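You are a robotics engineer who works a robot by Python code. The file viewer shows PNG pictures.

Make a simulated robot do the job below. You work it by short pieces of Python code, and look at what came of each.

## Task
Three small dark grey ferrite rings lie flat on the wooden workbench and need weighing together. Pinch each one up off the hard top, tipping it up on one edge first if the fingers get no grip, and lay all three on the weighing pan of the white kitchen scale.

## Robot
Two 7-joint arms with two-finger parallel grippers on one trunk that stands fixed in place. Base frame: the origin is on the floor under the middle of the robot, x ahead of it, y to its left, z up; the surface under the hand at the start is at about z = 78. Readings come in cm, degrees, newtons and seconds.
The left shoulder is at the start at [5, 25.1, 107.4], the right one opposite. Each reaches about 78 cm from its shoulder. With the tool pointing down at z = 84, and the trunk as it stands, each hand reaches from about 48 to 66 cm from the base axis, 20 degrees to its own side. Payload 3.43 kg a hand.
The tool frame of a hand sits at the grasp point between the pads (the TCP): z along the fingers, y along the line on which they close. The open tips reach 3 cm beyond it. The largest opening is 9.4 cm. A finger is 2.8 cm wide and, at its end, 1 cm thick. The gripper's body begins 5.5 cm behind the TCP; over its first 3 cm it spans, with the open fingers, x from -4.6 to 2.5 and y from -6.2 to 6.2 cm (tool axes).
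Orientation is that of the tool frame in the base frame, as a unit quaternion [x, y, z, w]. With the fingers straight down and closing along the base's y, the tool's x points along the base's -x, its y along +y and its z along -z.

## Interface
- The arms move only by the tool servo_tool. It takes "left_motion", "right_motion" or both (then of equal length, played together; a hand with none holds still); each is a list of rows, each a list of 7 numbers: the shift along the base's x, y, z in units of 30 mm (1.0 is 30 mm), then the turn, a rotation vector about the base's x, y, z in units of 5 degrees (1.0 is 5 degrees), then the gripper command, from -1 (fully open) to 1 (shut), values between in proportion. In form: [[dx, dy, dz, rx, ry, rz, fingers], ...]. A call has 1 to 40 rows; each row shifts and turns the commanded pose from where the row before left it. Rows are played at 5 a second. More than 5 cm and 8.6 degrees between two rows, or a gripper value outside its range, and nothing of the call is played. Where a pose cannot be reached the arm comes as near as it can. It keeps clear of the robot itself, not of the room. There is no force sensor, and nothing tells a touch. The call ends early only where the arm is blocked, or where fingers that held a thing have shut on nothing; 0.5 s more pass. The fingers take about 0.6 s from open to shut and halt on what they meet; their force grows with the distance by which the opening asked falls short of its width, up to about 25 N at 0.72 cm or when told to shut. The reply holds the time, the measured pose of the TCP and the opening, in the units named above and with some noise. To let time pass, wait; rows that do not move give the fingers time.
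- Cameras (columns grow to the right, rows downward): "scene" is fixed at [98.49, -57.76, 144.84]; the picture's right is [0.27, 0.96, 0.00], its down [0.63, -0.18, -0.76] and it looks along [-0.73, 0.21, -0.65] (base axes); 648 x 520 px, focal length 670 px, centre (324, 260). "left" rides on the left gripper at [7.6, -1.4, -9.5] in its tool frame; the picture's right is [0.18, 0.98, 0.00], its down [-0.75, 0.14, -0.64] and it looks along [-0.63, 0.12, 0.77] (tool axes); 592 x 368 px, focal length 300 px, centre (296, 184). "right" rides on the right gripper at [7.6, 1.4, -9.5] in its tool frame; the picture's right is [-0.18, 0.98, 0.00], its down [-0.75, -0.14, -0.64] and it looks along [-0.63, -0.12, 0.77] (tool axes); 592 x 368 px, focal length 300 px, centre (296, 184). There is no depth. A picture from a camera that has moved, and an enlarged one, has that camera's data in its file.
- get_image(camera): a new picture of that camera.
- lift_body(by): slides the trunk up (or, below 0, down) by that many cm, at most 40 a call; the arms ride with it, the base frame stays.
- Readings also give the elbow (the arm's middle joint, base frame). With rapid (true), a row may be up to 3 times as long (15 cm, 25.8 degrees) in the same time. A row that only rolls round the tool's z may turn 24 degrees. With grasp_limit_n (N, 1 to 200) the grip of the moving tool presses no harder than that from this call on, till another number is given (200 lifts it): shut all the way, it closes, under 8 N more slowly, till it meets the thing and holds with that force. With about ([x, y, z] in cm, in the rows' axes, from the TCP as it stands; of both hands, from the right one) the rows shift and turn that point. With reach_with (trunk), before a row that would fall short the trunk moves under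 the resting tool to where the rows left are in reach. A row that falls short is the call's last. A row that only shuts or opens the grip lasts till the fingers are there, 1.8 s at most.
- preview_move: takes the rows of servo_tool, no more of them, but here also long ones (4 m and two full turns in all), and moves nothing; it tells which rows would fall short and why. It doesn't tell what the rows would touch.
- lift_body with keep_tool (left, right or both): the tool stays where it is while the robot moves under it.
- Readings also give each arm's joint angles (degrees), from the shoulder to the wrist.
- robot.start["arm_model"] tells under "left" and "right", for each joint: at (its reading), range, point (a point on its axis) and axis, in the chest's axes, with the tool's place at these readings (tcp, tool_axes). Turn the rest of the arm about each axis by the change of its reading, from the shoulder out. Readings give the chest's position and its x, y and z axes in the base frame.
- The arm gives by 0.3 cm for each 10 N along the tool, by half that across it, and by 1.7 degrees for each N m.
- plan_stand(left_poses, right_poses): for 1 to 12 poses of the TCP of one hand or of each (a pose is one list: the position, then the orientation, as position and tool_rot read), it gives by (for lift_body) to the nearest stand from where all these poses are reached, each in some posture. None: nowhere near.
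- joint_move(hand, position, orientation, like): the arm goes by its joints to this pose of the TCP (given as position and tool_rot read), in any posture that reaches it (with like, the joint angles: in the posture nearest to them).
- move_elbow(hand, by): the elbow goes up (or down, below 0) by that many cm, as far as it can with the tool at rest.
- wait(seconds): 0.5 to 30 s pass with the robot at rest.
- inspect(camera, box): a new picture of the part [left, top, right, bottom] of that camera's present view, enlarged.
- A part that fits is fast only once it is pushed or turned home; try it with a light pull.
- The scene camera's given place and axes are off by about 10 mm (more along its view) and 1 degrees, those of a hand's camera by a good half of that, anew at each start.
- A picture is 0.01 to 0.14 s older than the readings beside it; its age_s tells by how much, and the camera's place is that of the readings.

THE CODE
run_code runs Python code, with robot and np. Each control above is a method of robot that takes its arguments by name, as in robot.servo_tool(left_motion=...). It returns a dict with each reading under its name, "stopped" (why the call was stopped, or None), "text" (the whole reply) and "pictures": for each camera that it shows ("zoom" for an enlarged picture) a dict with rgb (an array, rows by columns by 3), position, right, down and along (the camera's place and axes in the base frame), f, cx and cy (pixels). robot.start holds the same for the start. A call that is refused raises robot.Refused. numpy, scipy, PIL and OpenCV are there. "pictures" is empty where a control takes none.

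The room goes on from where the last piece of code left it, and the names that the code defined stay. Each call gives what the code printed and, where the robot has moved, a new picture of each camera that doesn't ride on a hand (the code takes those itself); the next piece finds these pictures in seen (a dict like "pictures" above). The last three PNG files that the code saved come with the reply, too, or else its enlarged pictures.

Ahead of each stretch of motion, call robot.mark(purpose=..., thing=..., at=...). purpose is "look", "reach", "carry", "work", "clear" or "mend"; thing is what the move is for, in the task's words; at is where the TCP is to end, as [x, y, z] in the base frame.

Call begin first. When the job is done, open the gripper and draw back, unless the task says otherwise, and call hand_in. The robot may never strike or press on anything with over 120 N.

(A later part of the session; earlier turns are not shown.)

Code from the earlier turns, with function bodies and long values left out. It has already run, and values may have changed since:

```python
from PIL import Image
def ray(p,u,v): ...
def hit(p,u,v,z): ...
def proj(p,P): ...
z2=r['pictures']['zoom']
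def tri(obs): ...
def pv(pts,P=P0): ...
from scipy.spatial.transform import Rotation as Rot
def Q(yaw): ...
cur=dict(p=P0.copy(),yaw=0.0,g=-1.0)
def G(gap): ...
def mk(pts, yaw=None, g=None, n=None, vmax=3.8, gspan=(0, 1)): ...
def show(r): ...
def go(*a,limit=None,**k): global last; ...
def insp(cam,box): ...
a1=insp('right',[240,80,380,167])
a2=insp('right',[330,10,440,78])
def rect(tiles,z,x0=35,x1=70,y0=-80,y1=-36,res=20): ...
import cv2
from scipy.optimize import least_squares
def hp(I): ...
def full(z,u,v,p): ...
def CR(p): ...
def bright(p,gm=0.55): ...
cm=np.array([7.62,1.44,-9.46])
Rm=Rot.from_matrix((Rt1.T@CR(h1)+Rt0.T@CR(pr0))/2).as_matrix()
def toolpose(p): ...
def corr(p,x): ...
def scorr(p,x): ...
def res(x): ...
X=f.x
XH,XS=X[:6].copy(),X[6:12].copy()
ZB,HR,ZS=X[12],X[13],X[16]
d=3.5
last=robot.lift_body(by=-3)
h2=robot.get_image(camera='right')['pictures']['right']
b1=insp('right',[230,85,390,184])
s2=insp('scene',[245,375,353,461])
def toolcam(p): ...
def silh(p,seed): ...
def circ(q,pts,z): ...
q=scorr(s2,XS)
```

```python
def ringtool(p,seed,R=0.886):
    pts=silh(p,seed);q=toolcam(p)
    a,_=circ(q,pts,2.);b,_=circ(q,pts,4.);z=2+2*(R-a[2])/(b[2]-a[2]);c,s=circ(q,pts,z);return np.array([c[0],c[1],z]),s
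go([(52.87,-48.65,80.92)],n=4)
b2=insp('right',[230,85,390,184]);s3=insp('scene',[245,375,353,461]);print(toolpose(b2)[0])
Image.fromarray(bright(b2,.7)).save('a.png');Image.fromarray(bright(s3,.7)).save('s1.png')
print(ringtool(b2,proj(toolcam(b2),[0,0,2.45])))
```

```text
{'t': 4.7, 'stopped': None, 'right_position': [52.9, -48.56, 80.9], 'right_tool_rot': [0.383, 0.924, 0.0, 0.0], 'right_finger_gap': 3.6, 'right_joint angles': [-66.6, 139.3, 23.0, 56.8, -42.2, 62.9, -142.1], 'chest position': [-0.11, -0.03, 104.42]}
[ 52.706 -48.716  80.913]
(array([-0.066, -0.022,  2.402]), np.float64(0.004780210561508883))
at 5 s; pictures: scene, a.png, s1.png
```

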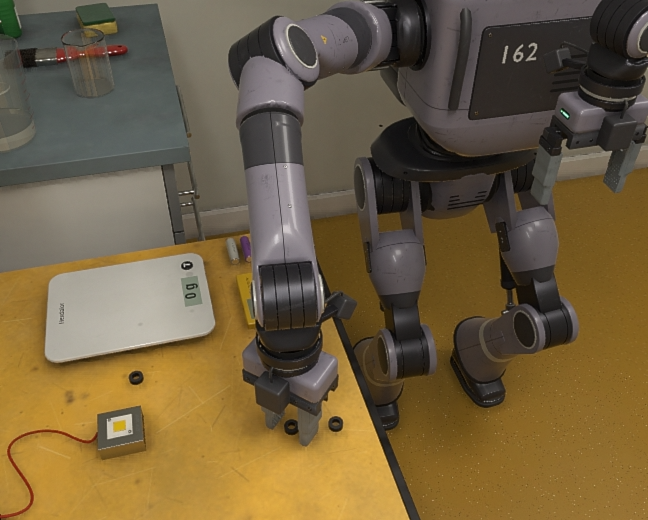

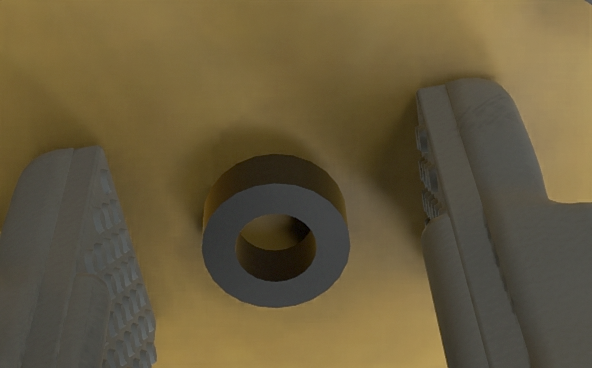

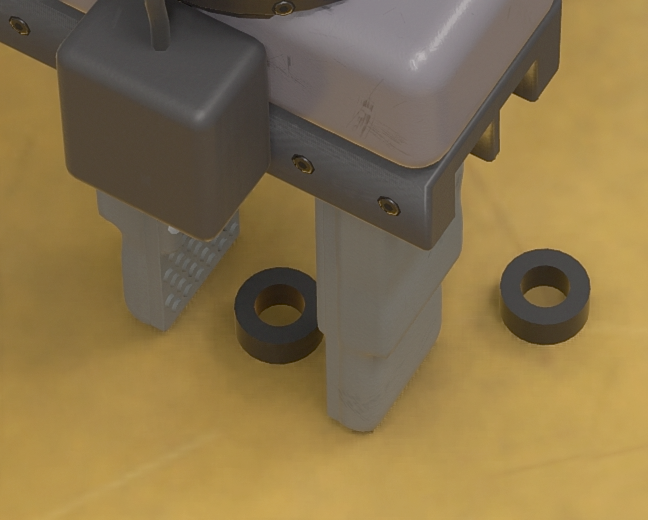

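```python
last=robot.servo_tool(right_motion=[[0,0,0,0,0,0,1]],grasp_limit_n=10);cur['g']=1;show(last)
b3=insp('right',[230,85,390,184]);Image.fromarray(bright(b3,.7)).save('a.png')
```

```text
{'t': 6.3, 'stopped': None, 'right_position': [52.91, -48.56, 80.91], 'right_tool_rot': [0.383, 0.924, 0.0, 0.0], 'right_finger_gap': 1.56, 'right_joint angles': [-66.6, 139.3, 23.0, 56.8, -42.3, 62.9, -142.1], 'chest position': [-0.11, -0.03, 104.42]}
at 6 s; pictures: scene, a.png
```

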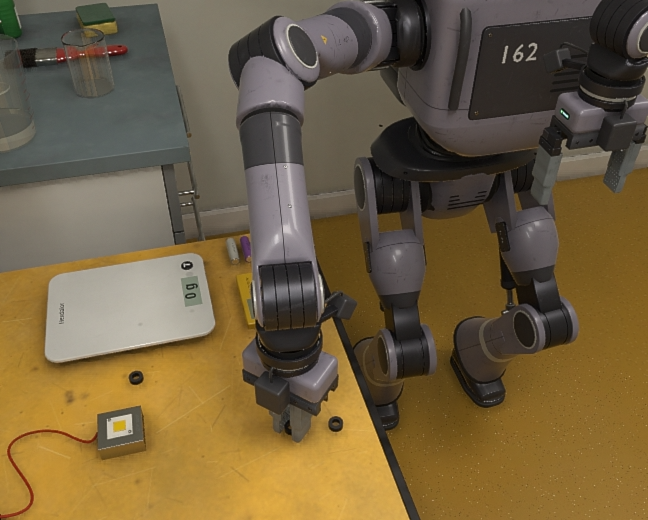

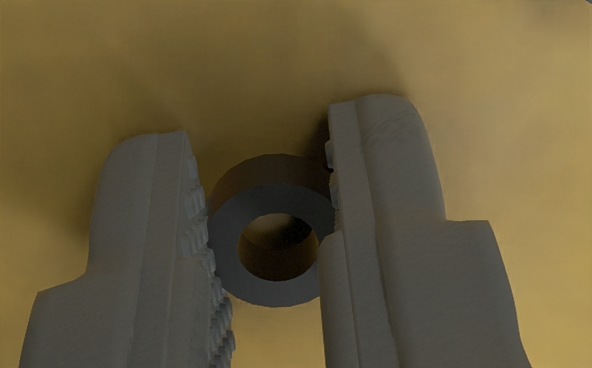

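```python
def arc(to,zc,n=40):
    a=cur['p'];b=np.array(to,float)
    C=np.array([a,[a[0],a[1],zc],[a[0],a[1],zc],[b[0],b[1],zc],[b[0],b[1],zc],b])
    from math import comb
    t=np.linspace(0,1,n+1)[1:,None]
    return list(sum(comb(5,i)*t**i*(1-t)**(5-i)*C[i] for i in range(6)))
def safe(pts,**k):
    lim=k.pop('limit',None)
    rows,_=mk(pts,**k);t=robot.preview_move(right_motion=rows)['text'];print(t)
    assert 'every row' in t
    return go(pts,limit=lim,**k)
robot.mark(purpose='carry',thing='first ferrite ring',at=[25.8,-64.4,82.8])
safe(arc((25.8,-64.4,84.2),87),n=15)
b4=insp('right',[230,85,390,184]);Image.fromarray(bright(b4,.7)).save('a.png')
h3=robot.get_image(camera='right')['pictures']['right'];Image.fromarray(h3['rgb']).resize((1184,736),Image.LANCZOS).save('r.png');print(toolpose(h3)[0])
s4=insp('scene',[70,240,220,360]);Image.fromarray(s4['rgb']).save('s1.png')
```

```text
every row is in reach
{'t': 8.3, 'stopped': 'stopped in row 7 (right hand): the held thing left the tool; the commanded pose is now the measured one', 'right_position': [42.82, -54.01, 86.94], 'right_tool_rot': [0.383, 0.924, 0.001, -0.001], 'right_finger_gap': 0.02, 'right_joint angles': [-36.3, 122.9, 7.7, 78.9, -54.8, 66.3, -140.8], 'chest position': [-0.12, -0.04, 104.42]}
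[ 42.76  -54.235  86.815]
at 8 s; pictures: scene, a.png, r.png, s1.png
```

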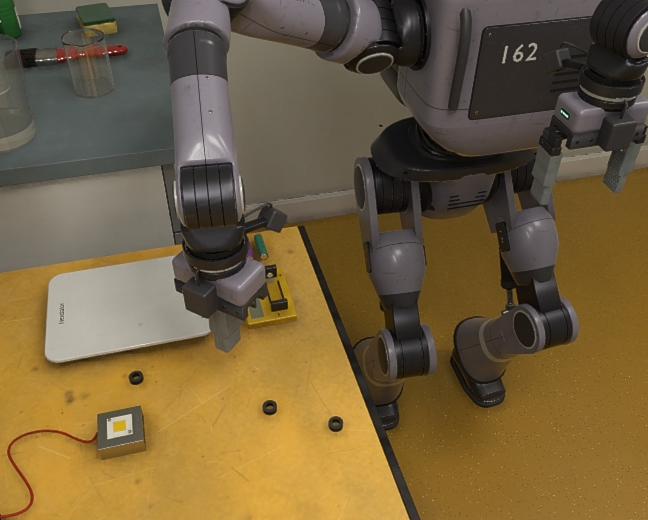

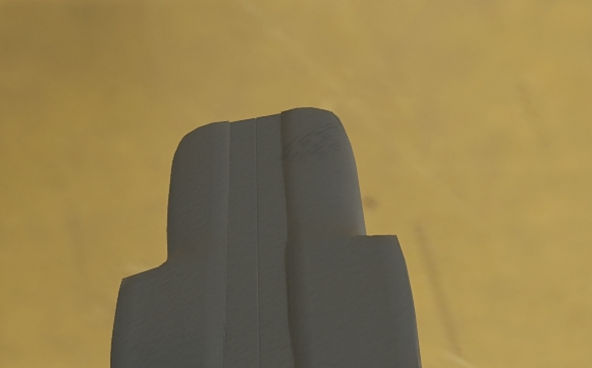

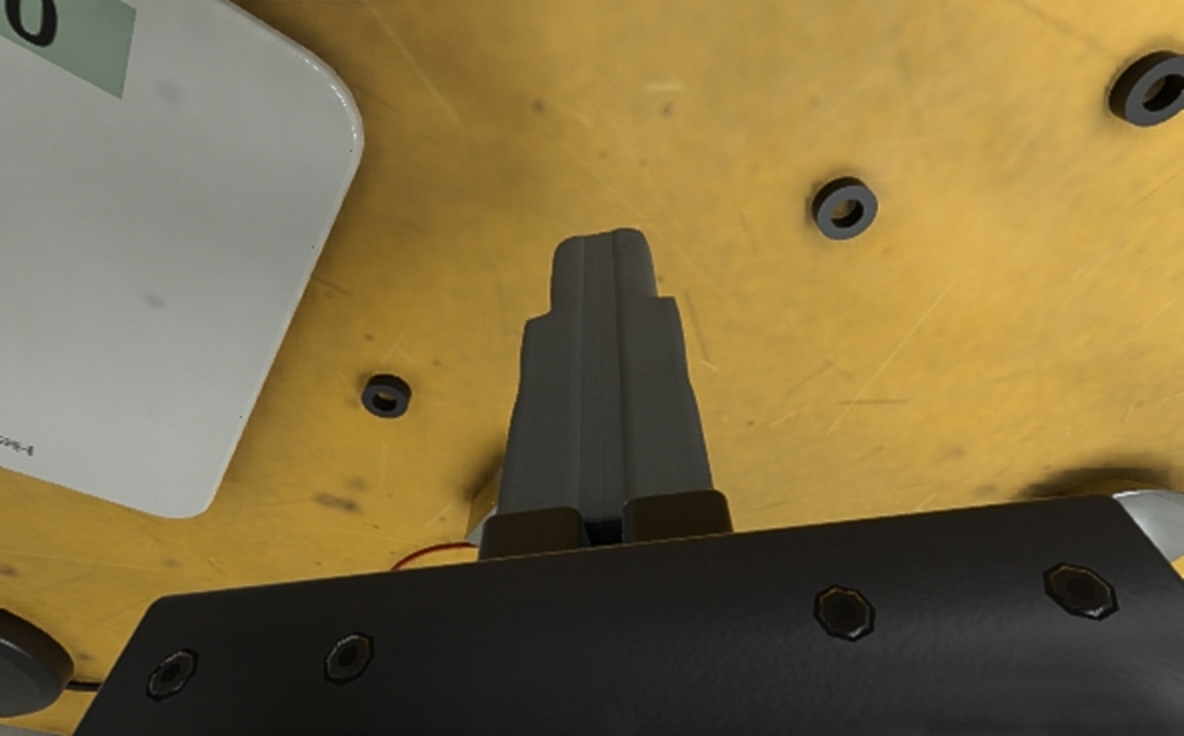

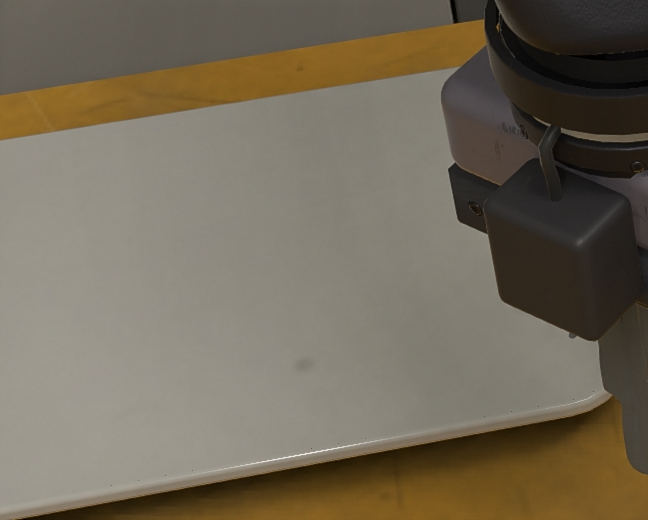

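```python
cur['p']=np.array(last['right_position'],float)
c1=insp('right',[372,73,472,135]);s5=insp('scene',[245,375,353,461])
Image.fromarray(bright(c1,.8)).save('a.png');Image.fromarray(bright(s5,.8)).save('s1.png')
print(circ(corr(c1,XH),silh(c1,(296,190)),ZB+HR), ringtool(c1,(296,190)))
print(circ(scorr(s5,XS),silh(s5,(147,183)),ZB+HR), circ(scorr(s5,XS),silh(s5,(545,286)),ZB+HR))
Image.fromarray(bright(b3,.5)[80:340,130:400]).resize((1080,1040),Image.BICUBIC).save('b3.png')
```

```text
(array([ 49.348, -50.628,   0.892]), np.float64(0.0037717078724448217)) (array([-2.059,  7.153,  8.211]), np.float64(0.004086121219304985))
(array([ 49.447, -50.533,   0.858]), np.float64(0.006919387103255235)) (array([ 53.782, -43.38 ,   0.859]), np.float64(0.00764731700154089))
at 8 s; pictures: a.png, s1.png, b3.png
```

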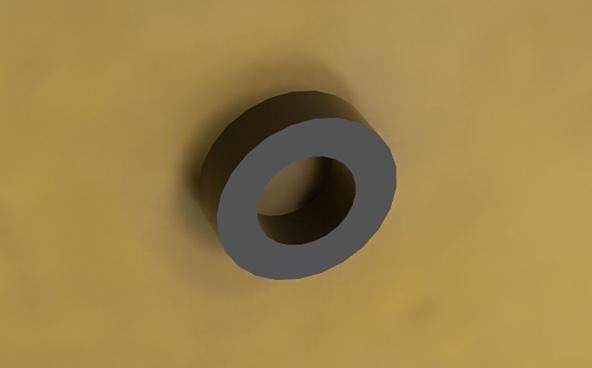

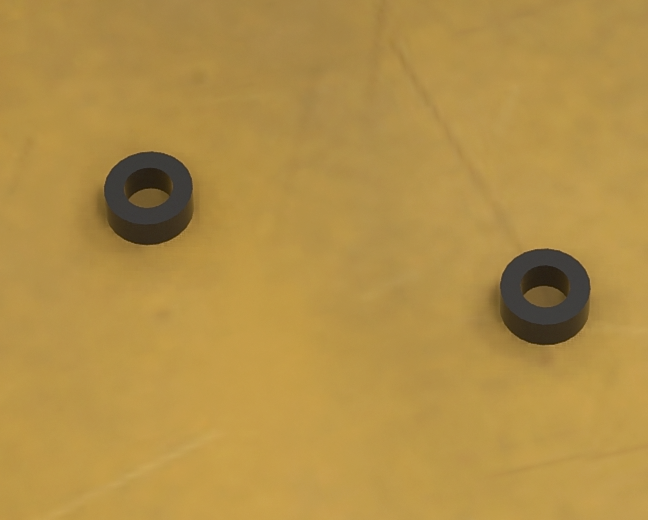

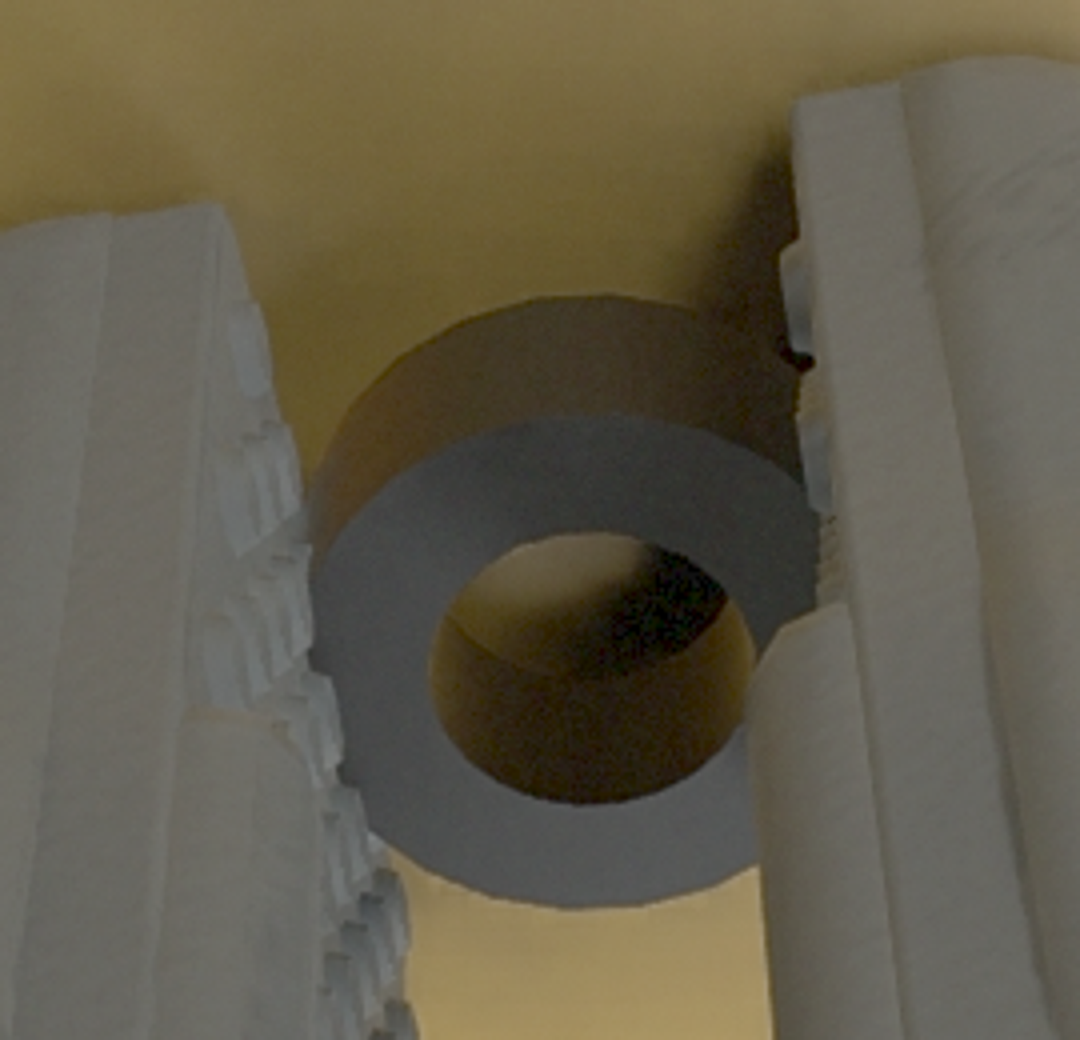

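```python
robot.mark(purpose='mend',thing='first ferrite ring',at=[49.41,-50.52,80.85])
def bez(C,n=40):
    from math import comb
    C=np.array([cur['p']]+[np.array(c,float) for c in C]);k=len(C)-1;t=np.linspace(0,1,n+1)[1:,None]
    return list(sum(comb(k,i)*t**i*(1-t)**(k-i)*C[i] for i in range(k+1)))
safe(bez([(49.41,-50.55,86),(49.41,-50.55,82.2)]),g=G(3.2),n=6,gspan=(0,.6))
b5=insp('right',[230,85,390,184]);Image.fromarray(bright(b5,.7)).save('a.png');print(toolpose(b5))
rt,_=ringtool(b5,proj(toolcam(b5),[0,0,3.7]));print(rt,_)
```

```text
every row is in reach
{'t': 10.0, 'stopped': None, 'right_position': [49.52, -50.7, 82.3], 'right_tool_rot': [0.383, 0.924, 0.002, -0.002], 'right_finger_gap': 3.2, 'right_joint angles': [-59.0, 133.2, 19.7, 65.0, -46.4, 62.2, -141.6], 'chest position': [-0.11, -0.03, 104.42]}
(array([ 49.521, -50.576,  82.199]), array([[-0.708,  0.706, -0.005],
       [ 0.706,  0.708,  0.004],
       [ 0.007, -0.001, -1.   ]]))
[ 0.183 -0.098  3.624] 0.005527028051069112
at 10 s; pictures: scene, a.png
```

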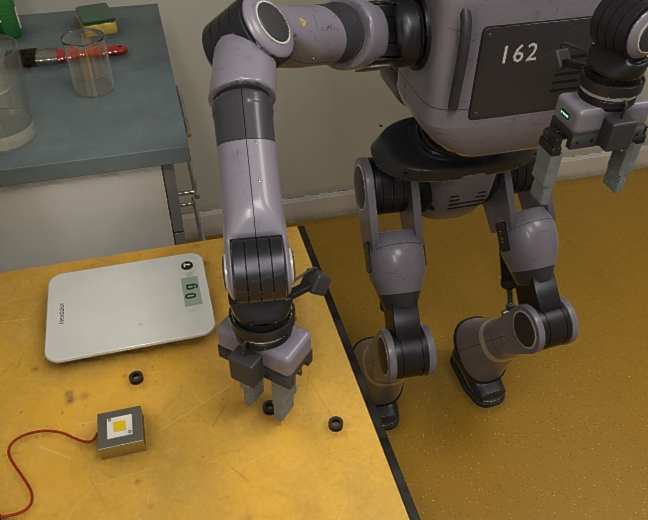

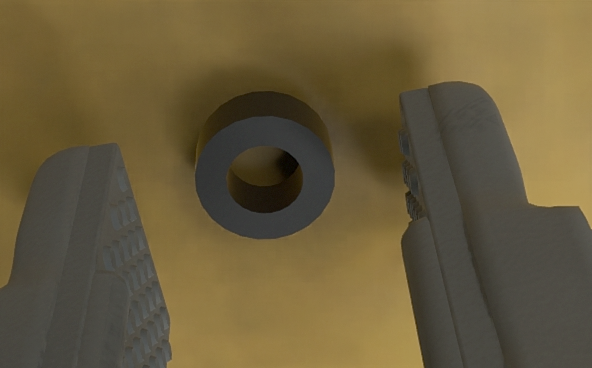

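```python
s6=insp('scene',[225,355,333,441]);Image.fromarray(np.hstack([bright(s3,.7),bright(s6,.7)])).save('s1.png')
Rt45=Rot.from_quat(Q(-45)).as_matrix()
def tcp_candidates(b,seed,ring,sz,gap,zs,Rt=Rt45):
    pts=silh(b,seed)
    for z in zs:
        c,_=circ(toolcam(b),pts,z);T=np.array([*ring,ZB+HR])-Rt@np.array([c[0],c[1],z])
        print(z,c[2].round(3),T,[proj(scorr(sz,XS),T+Rt@np.array([sx*1.377,sy*(gap/2+.089),3])).round(1) for sx,sy in [(-1,-1),(-1,1)]])
tcp_candidates(b2,(276,245),(52.855,-48.578),s3,3.6,[2.3,2.4,2.5,2.6])
tcp_candidates(b5,(265,178),(49.415,-50.51),s6,3.2,[3.6,3.7,3.8,3.9])
```

```text
2.3 0.878 [ 52.865 -48.57   80.758] [array([163.8, 336.4]), array([325.9, 419.5])]
2.4 0.886 [ 52.825 -48.517  80.858] [array([165.8, 331.2]), array([328. , 414.3])]
2.5 0.894 [ 52.785 -48.464  80.958] [array([167.8, 326. ]), array([330.1, 409. ])]
2.6 0.902 [ 52.744 -48.41   81.058] [array([169.8, 320.8]), array([332.2, 403.8])]
3.6 0.884 [ 49.622 -50.582  82.058] [array([158.5, 311.8]), array([299.3, 382.8])]
3.7 0.891 [ 49.588 -50.535  82.158] [array([160.2, 306.9]), array([301.1, 377.9])]
3.8 0.898 [ 49.553 -50.488  82.258] [array([161.9, 302.1]), array([302.9, 372.9])]
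3.9 0.906 [ 49.519 -50.441  82.358] [array([163.6, 297.2]), array([304.7, 368. ])]
at 10 s; pictures: s1.png
```

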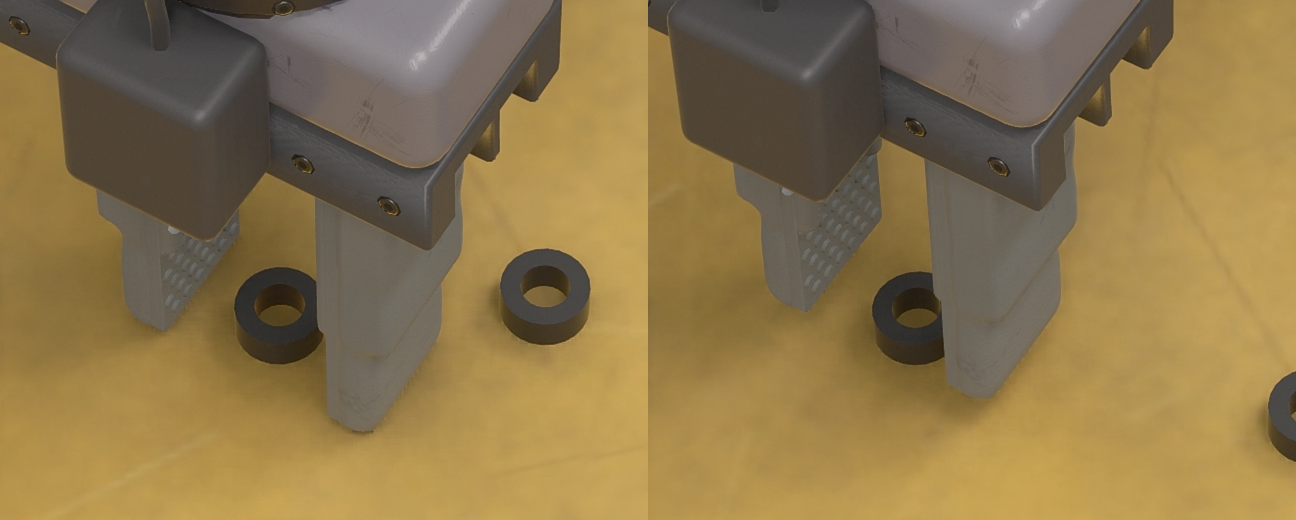

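```python
go([cur['p']+[-0.2,0.06,-1.29]],n=4)
b6=insp('right',[230,85,390,184]);rt,_=ringtool(b6,proj(toolcam(b6),[0,0,2.35]));print(rt,_)
ims=[bright(b6,.7)]
if 2.25<rt[2]<2.37 and np.hypot(*rt[:2])<0.3:
    last=robot.servo_tool(right_motion=[[0,0,0,0,0,0,1]],grasp_limit_n=3);cur['g']=1;show(last)
    b7=insp('right',[230,85,390,184]);ims.append(bright(b7,.7))
Image.fromarray(np.hstack(ims)).save('a.png')
```

```text
{'t': 11.1, 'stopped': None, 'right_position': [49.36, -50.59, 80.93], 'right_tool_rot': [0.381, 0.925, 0.001, -0.001], 'right_finger_gap': 3.16, 'right_joint angles': [-60.2, 132.9, 19.7, 65.7, -46.6, 60.4, -141.4], 'chest position': [-0.11, -0.02, 104.43]}
[-0.016  0.027  2.387] 0.005826299994587168
at 11 s; pictures: scene, a.png
```

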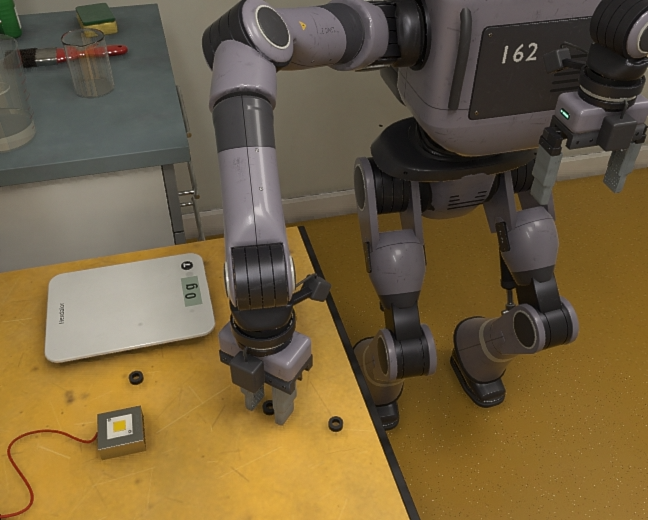

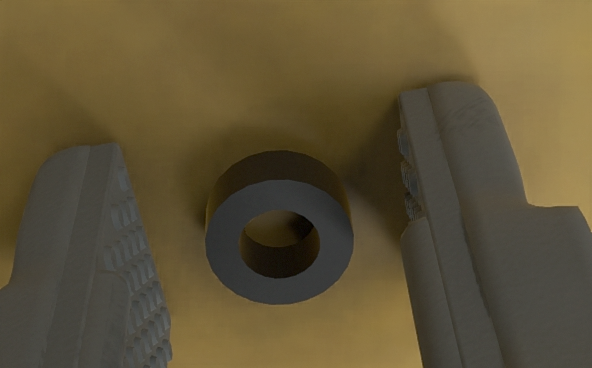

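```python
last=robot.servo_tool(right_motion=[[0,0,0,0,0,0,1]],grasp_limit_n=3);cur['g']=1;show(last)
b7=insp('right',[230,85,390,184]);Image.fromarray(bright(b7,.7)).save('a.png')
s7=insp('scene',[225,355,333,441]);Image.fromarray(bright(s7,.7)).save('s1.png')
```

```text
{'t': 13.4, 'stopped': None, 'right_position': [49.07, -50.66, 80.94], 'right_tool_rot': [0.383, 0.924, 0.0, -0.002], 'right_finger_gap': 1.55, 'right_joint angles': [-60.1, 132.8, 19.4, 65.9, -46.8, 60.5, -141.2], 'chest position': [-0.15, -0.01, 104.43]}
at 13 s; pictures: scene, a.png, s1.png
```

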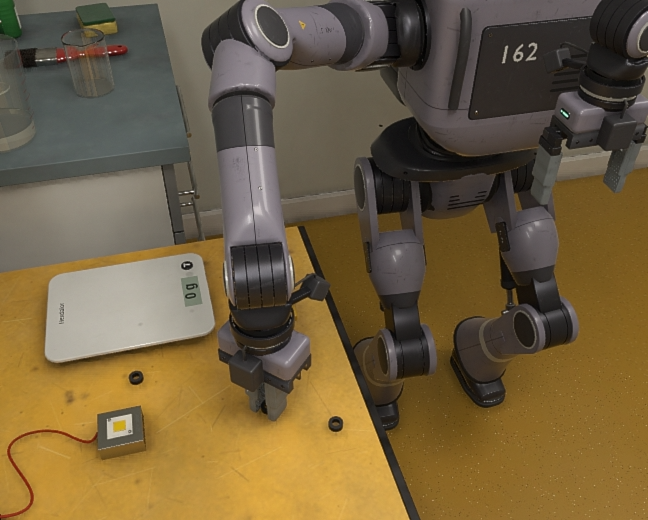

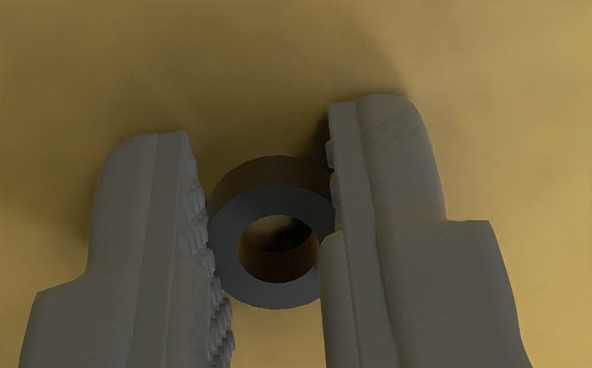

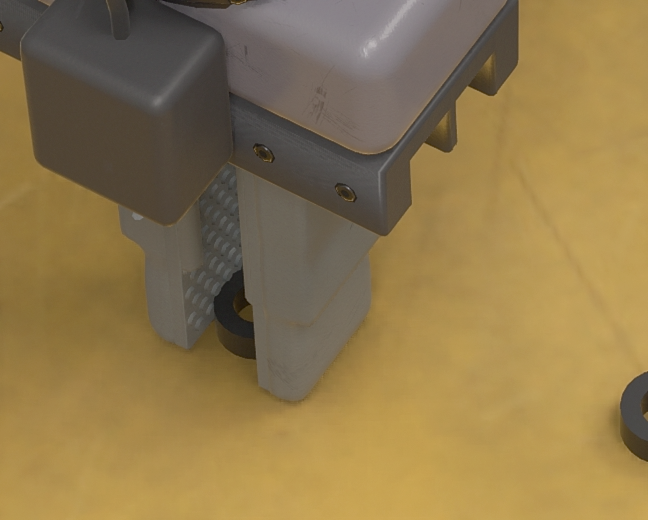

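```python
robot.mark(purpose='carry',thing='first ferrite ring',at=[25.8,-64.4,82.8])
zgrasp=cur['p'][2]
go([cur['p']+[0,0,1.0]],n=3)
ims=[]
for i in range(4):
    r=robot.inspect(camera='right',box=[230,85,390,184]);ims.append(bright(r['pictures']['zoom'],.7));print(r.get('t'))
Image.fromarray(np.vstack([np.hstack(ims[:2]),np.hstack(ims[2:])])).save('a.png')
s8=insp('scene',[225,355,333,441]);Image.fromarray(bright(s8,.7)).save('s1.png')
```

```text
{'t': 14.3, 'stopped': None, 'right_position': [49.24, -50.71, 81.88], 'right_tool_rot': [0.383, 0.924, 0.001, -0.003], 'right_finger_gap': 1.56, 'right_joint angles': [-58.7, 132.8, 19.3, 66.1, -46.9, 61.5, -141.2], 'chest position': [-0.11, -0.03, 104.42]}
None
None
None
None
at 14 s; pictures: scene, a.png, s1.png
```

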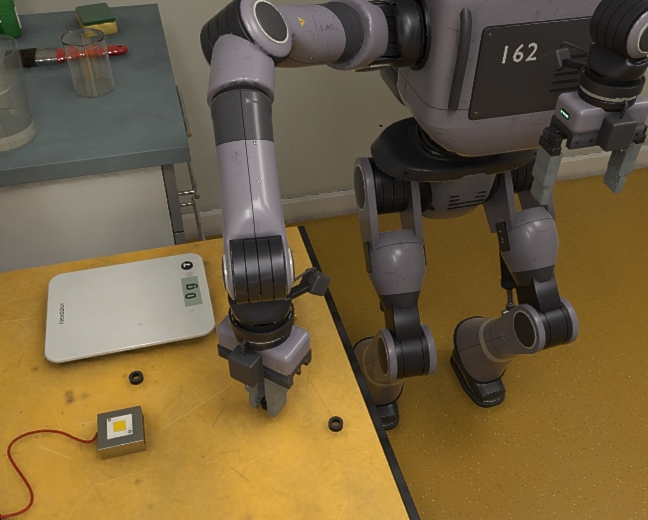

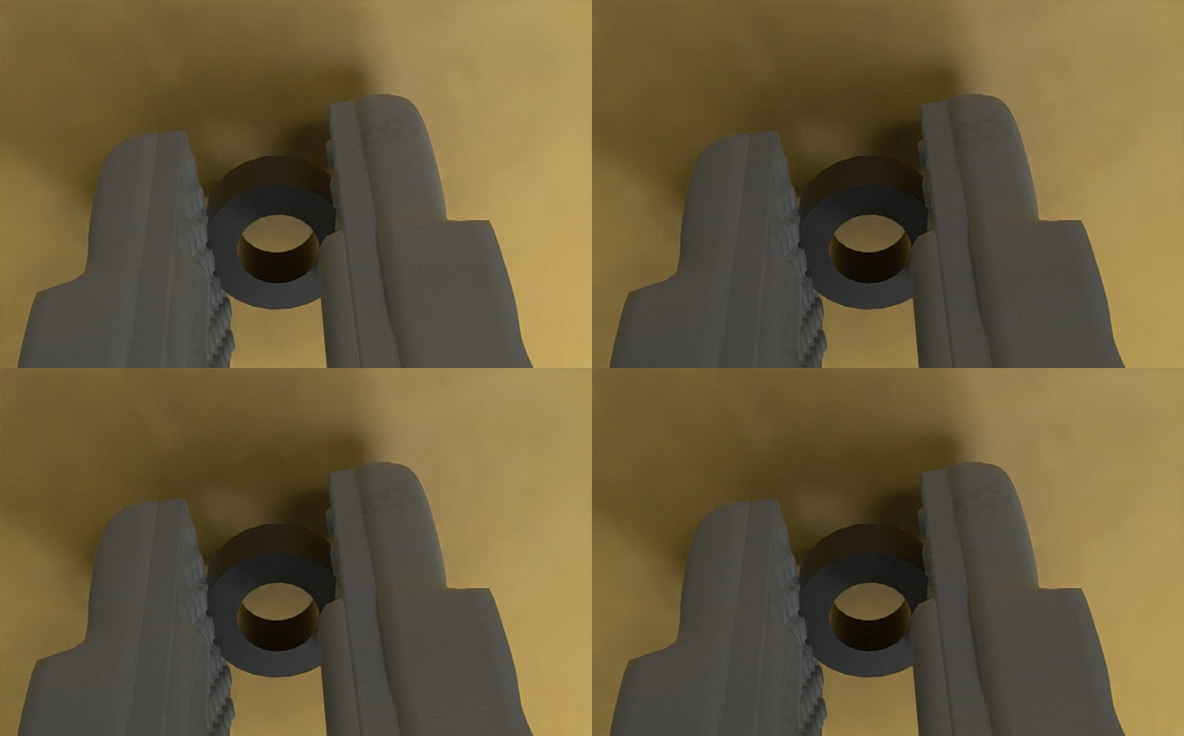

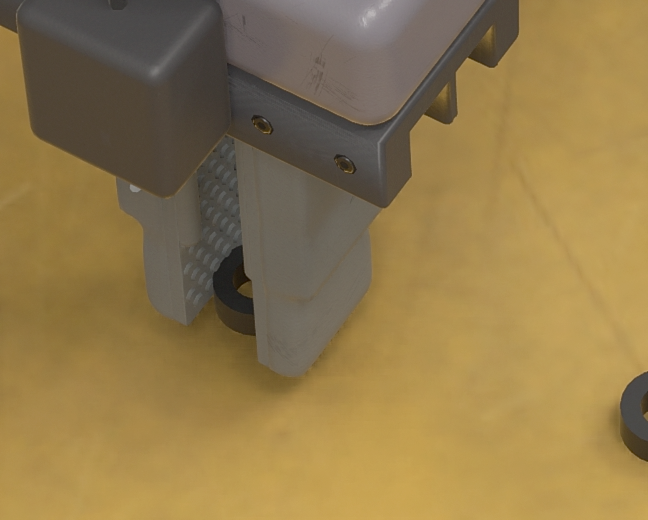

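```python
safe(arc((25.8,-64.4,zgrasp+1.82+0.8),zgrasp+3.6),n=25)
b8=insp('right',[230,85,390,184]);Image.fromarray(bright(b8,.7)).save('a.png')
h3=robot.get_image(camera='right')['pictures']['right'];Image.fromarray(h3['rgb']).resize((1184,736),Image.LANCZOS).save('r.png');print(toolpose(h3)[0])
s4=insp('scene',[70,240,220,360]);Image.fromarray(s4['rgb']).save('s1.png')
```

```text
every row is in reach
{'t': 19.7, 'stopped': None, 'right_position': [25.76, -64.53, 83.54], 'right_tool_rot': [0.381, 0.925, 0.0, -0.003], 'right_finger_gap': 1.56, 'right_joint angles': [11.2, 117.3, -49.2, 88.7, -57.2, 58.7, -160.5], 'chest position': [-0.11, -0.03, 104.41]}
[ 25.69  -64.521  83.385]
at 20 s; pictures: scene, a.png, r.png, s1.png
```

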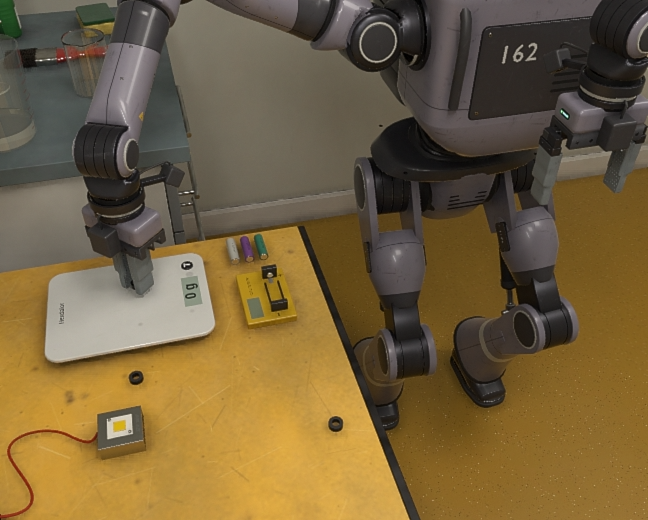

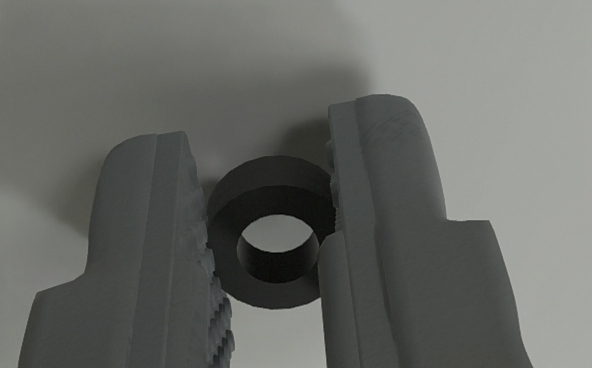

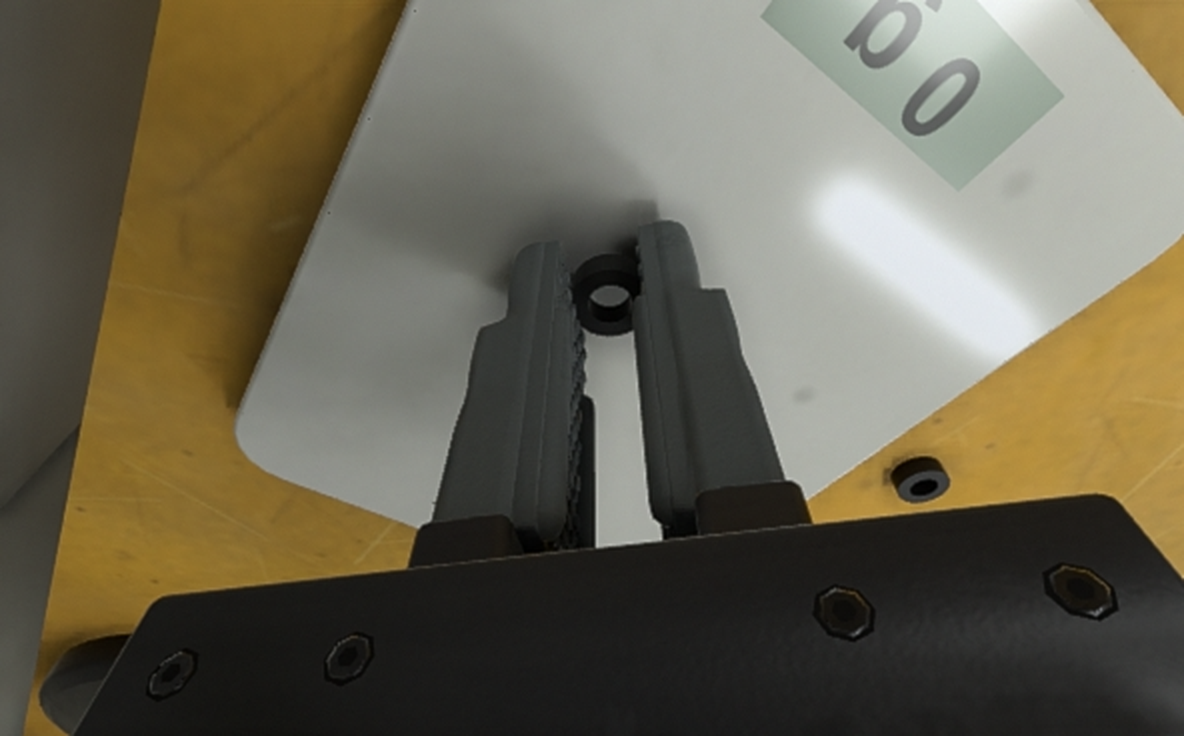

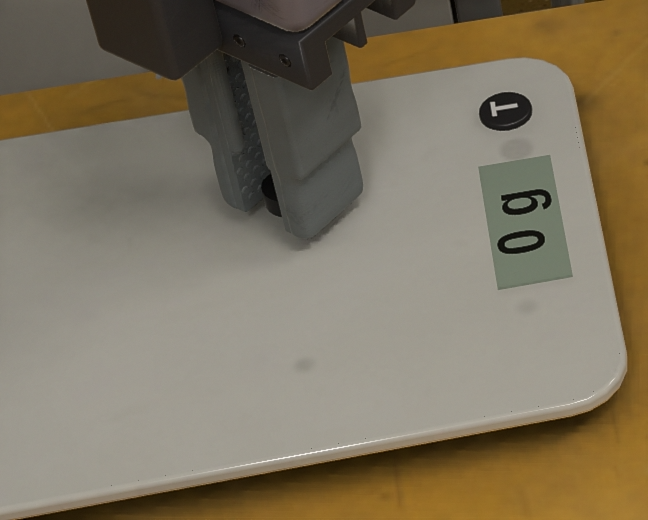

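```python
SP=X[-10:].reshape(5,2);print(SP)
obs={0:(402,198),1:(380.5,8.5),3:(532,48.5),4:(479.5,95.5)}
q=corr(h3,XH)
def rr(d):
    qq=dict(q);qq['position']=q['position']+d
    return np.ravel([proj(qq,[*SP[k],ZS])-v for k,v in obs.items()])
f2=least_squares(rr,np.zeros(3));T=toolpose(h3)[0]+f2.x;gap=T[2]-3.08-ZS;print(T,f2.fun,gap)
if 0.55<gap<1.0:
    go([cur['p']+[0,0,-(min(gap,0.8)-0.04)]],n=3)
    sd_=insp('scene',[70,240,220,360])
    zplace=cur['p'][2]
    robot.mark(purpose='clear',thing='first ferrite ring',at=[float(v) for v in cur['p']])
    last=robot.servo_tool(right_motion=[[0,0,0,0,0,0,G(3.0)]]);cur['g']=G(3.0);show(last)
    b9=insp('right',[230,85,390,184]);Image.fromarray(bright(b9,.7)).save('a.png')
    s4=insp('scene',[70,240,220,360]);Image.fromarray(np.hstack([sd_['rgb'],s4['rgb']])).save('s1.png')
```

```text
[[ 32.735 -64.818]
 [ 24.97  -58.543]
 [ 25.014 -56.238]
 [ 30.959 -56.214]
 [ 30.965 -58.623]]
[ 25.708 -64.551  83.378] [ 0.135  0.487  0.958 -0.936 -0.332 -0.02  -0.882  0.764] 0.7148810768085241
{'t': 20.7, 'stopped': None, 'right_position': [25.72, -64.58, 82.79], 'right_tool_rot': [0.383, 0.924, 0.001, -0.002], 'right_finger_gap': 1.56, 'right_joint angles': [10.9, 116.5, -49.5, 88.6, -57.7, 57.9, -160.3], 'chest position': [-0.11, -0.03, 104.41]}
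{'t': 21.3, 'stopped': None, 'right_position': [25.71, -64.58, 82.79], 'right_tool_rot': [0.383, 0.924, 0.001, -0.002], 'right_finger_gap': 3.05, 'right_joint angles': [10.9, 116.5, -49.6, 88.6, -57.7, 57.8, -160.3], 'chest position': [-0.11, -0.03, 104.41]}
at 21 s; pictures: scene, a.png, s1.png
```

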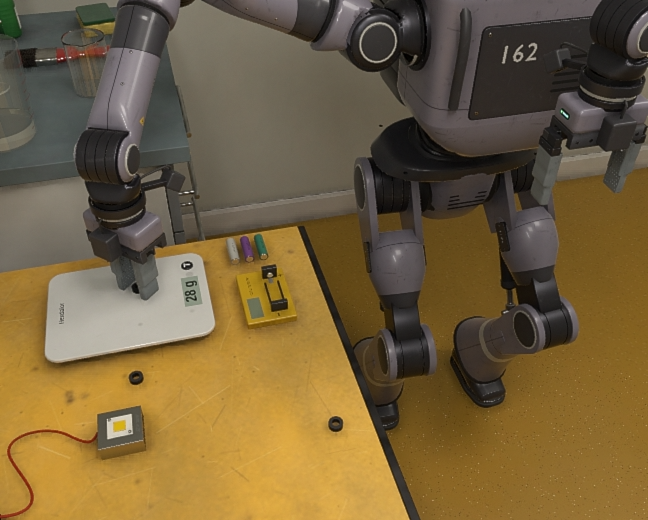

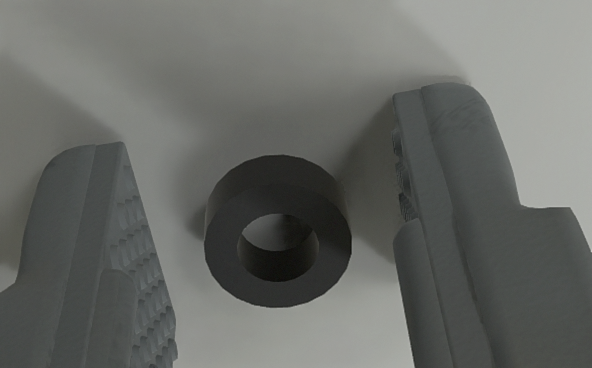

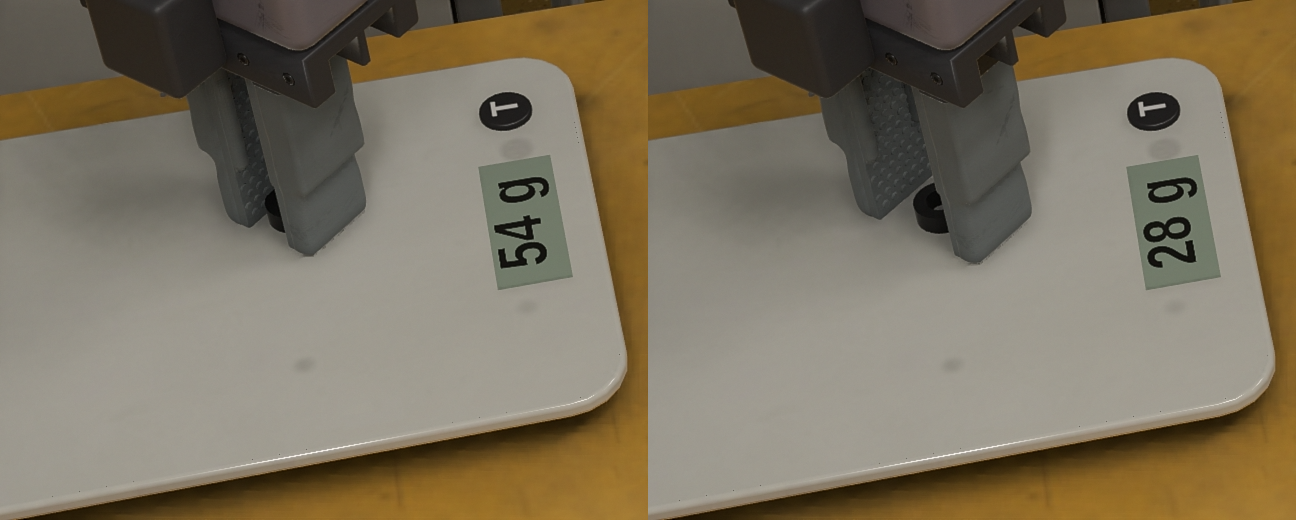

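```python
robot.mark(purpose='reach',thing='second ferrite ring',at=[53.7,-43.35,80.9])
safe(arc((53.6,-43.33,82.2),87),n=16)
b5=insp('right',[230,85,390,184]);Image.fromarray(bright(b5,.7)).save('a.png');print(toolpose(b5)[0])
rt,_=ringtool(b5,proj(toolcam(b5),[0,0,3.6]));print(rt,_)
```

```text
every row is in reach
{'t': 24.8, 'stopped': None, 'right_position': [53.5, -43.41, 82.01], 'right_tool_rot': [0.382, 0.924, 0.002, -0.002], 'right_finger_gap': 3.05, 'right_joint angles': [-64.2, 142.4, 24.9, 62.8, -44.5, 62.2, -134.0], 'chest position': [-0.11, -0.03, 104.45]}
[ 53.575 -43.459  81.989]
[-0.076  0.142  3.361] 0.005238376921076108
at 25 s; pictures: scene, a.png
```

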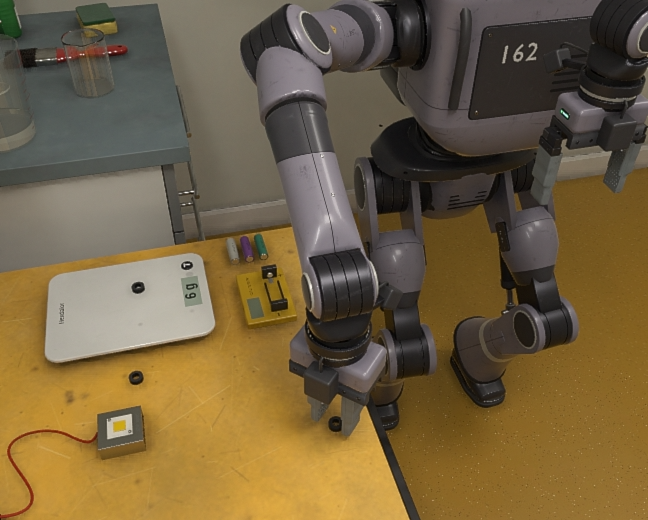

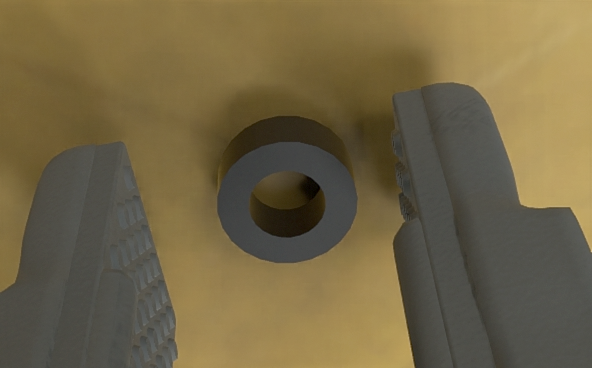

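```python
d=Rt45@np.array([rt[0],rt[1],0])
go([cur['p']+[d[0],d[1],-1.13]],n=3)
b6=insp('right',[230,85,390,184]);rt,_=ringtool(b6,proj(toolcam(b6),[0,0,2.35]));print(rt,_)
ims=[bright(b6,.7)]
if 2.25<rt[2]<2.43 and np.hypot(*rt[:2])<0.3:
    last=robot.servo_tool(right_motion=[[0,0,0,0,0,0,1]],grasp_limit_n=3);cur['g']=1;show(last)
    b7=insp('right',[230,85,390,184]);ims.append(bright(b7,.7))
Image.fromarray(np.hstack(ims)).save('a.png')
```

```text
{'t': 25.9, 'stopped': None, 'right_position': [53.8, -43.37, 80.89], 'right_tool_rot': [0.383, 0.924, 0.001, -0.001], 'right_finger_gap': 3.05, 'right_joint angles': [-66.0, 142.7, 25.3, 61.6, -44.2, 61.4, -134.3], 'chest position': [-0.12, -0.02, 104.45]}
[0.079 0.007 2.354] 0.005593779988376345
{'t': 27.9, 'stopped': None, 'right_position': [53.79, -43.35, 80.89], 'right_tool_rot': [0.382, 0.924, 0.0, 0.0], 'right_finger_gap': 1.78, 'right_joint angles': [-65.9, 142.7, 25.2, 61.9, -44.4, 61.1, -134.1], 'chest position': [-0.12, -0.02, 104.45]}
at 28 s; pictures: scene, a.png
```

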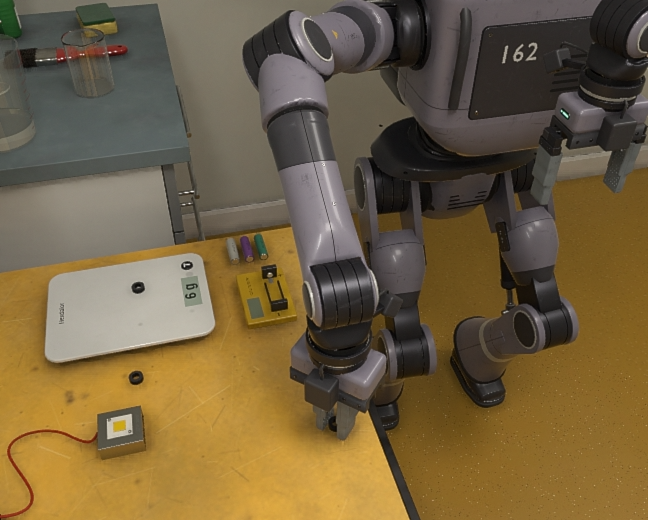

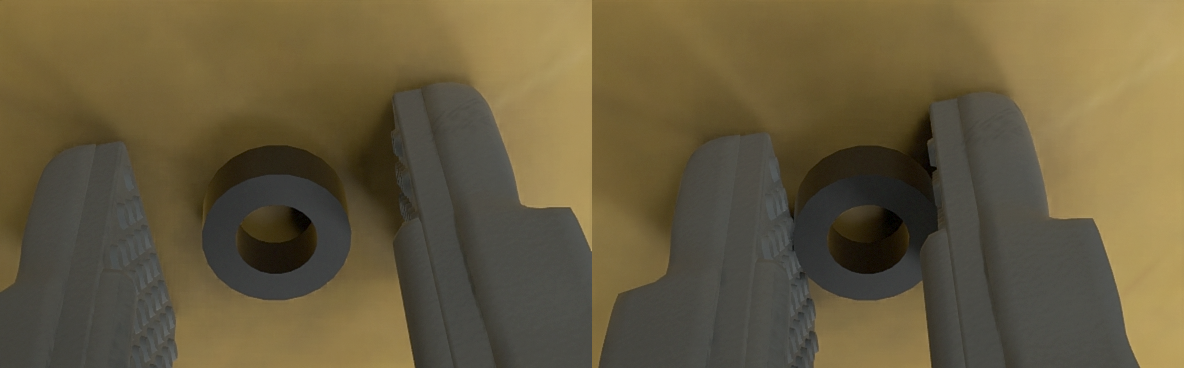

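```python
robot.mark(purpose='carry',thing='second ferrite ring',at=[28.2,-66.8,82.85])
def ease_up():
    global last
    dz=[0.04,0.05,0.06,0.15,0.35,0.35]
    last=robot.servo_tool(right_motion=[[0,0,z/3,0,0,0,1] for z in dz]);cur['p']=cur['p']+[0,0,sum(dz)];show(last)
ease_up()
b8=insp('right',[230,85,390,184]);Image.fromarray(np.hstack([bright(b7,.7),bright(b8,.7)])).save('a.png')
```

```text
{'t': 29.5, 'stopped': None, 'right_position': [53.88, -43.39, 82.05], 'right_tool_rot': [0.382, 0.924, 0.0, 0.0], 'right_finger_gap': 1.79, 'right_joint angles': [-64.6, 142.7, 25.1, 62.2, -44.4, 62.2, -134.0], 'chest position': [-0.11, -0.03, 104.45]}
at 30 s; pictures: scene, a.png
```

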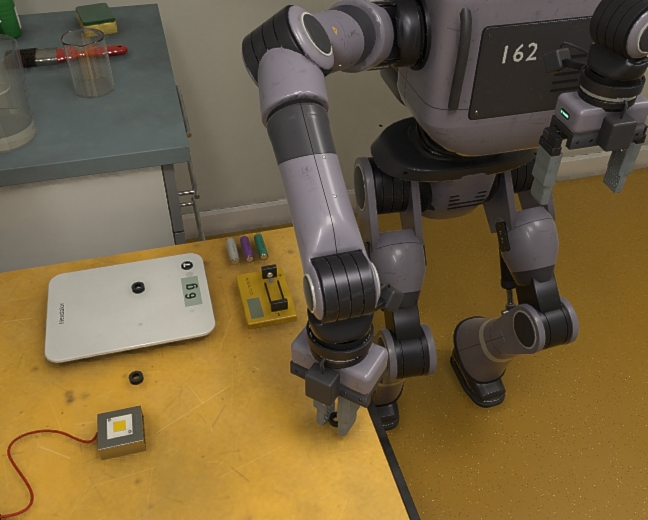

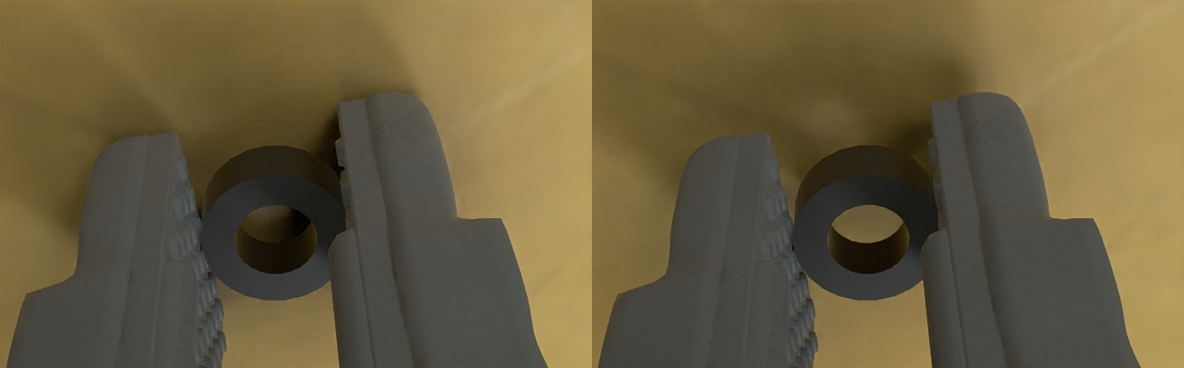

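```python
print(zplace)
safe(arc((28.25,-66.85,zplace+0.04),zgrasp+3.8),n=32)
b8=insp('right',[200,40,420,177]);Image.fromarray(bright(b8,.7)).save('a.png')
s4=insp('scene',[70,240,220,360]);Image.fromarray(s4['rgb']).save('s1.png')
```

```text
82.85511892319147
every row is in reach
{'t': 36.2, 'stopped': None, 'right_position': [28.34, -66.98, 82.97], 'right_tool_rot': [0.382, 0.924, 0.0, 0.0], 'right_finger_gap': 1.79, 'right_joint angles': [5.0, 110.6, -39.7, 78.4, -59.8, 63.5, -162.2], 'chest position': [-0.11, -0.03, 104.44]}
at 36 s; pictures: scene, a.png, s1.png
```

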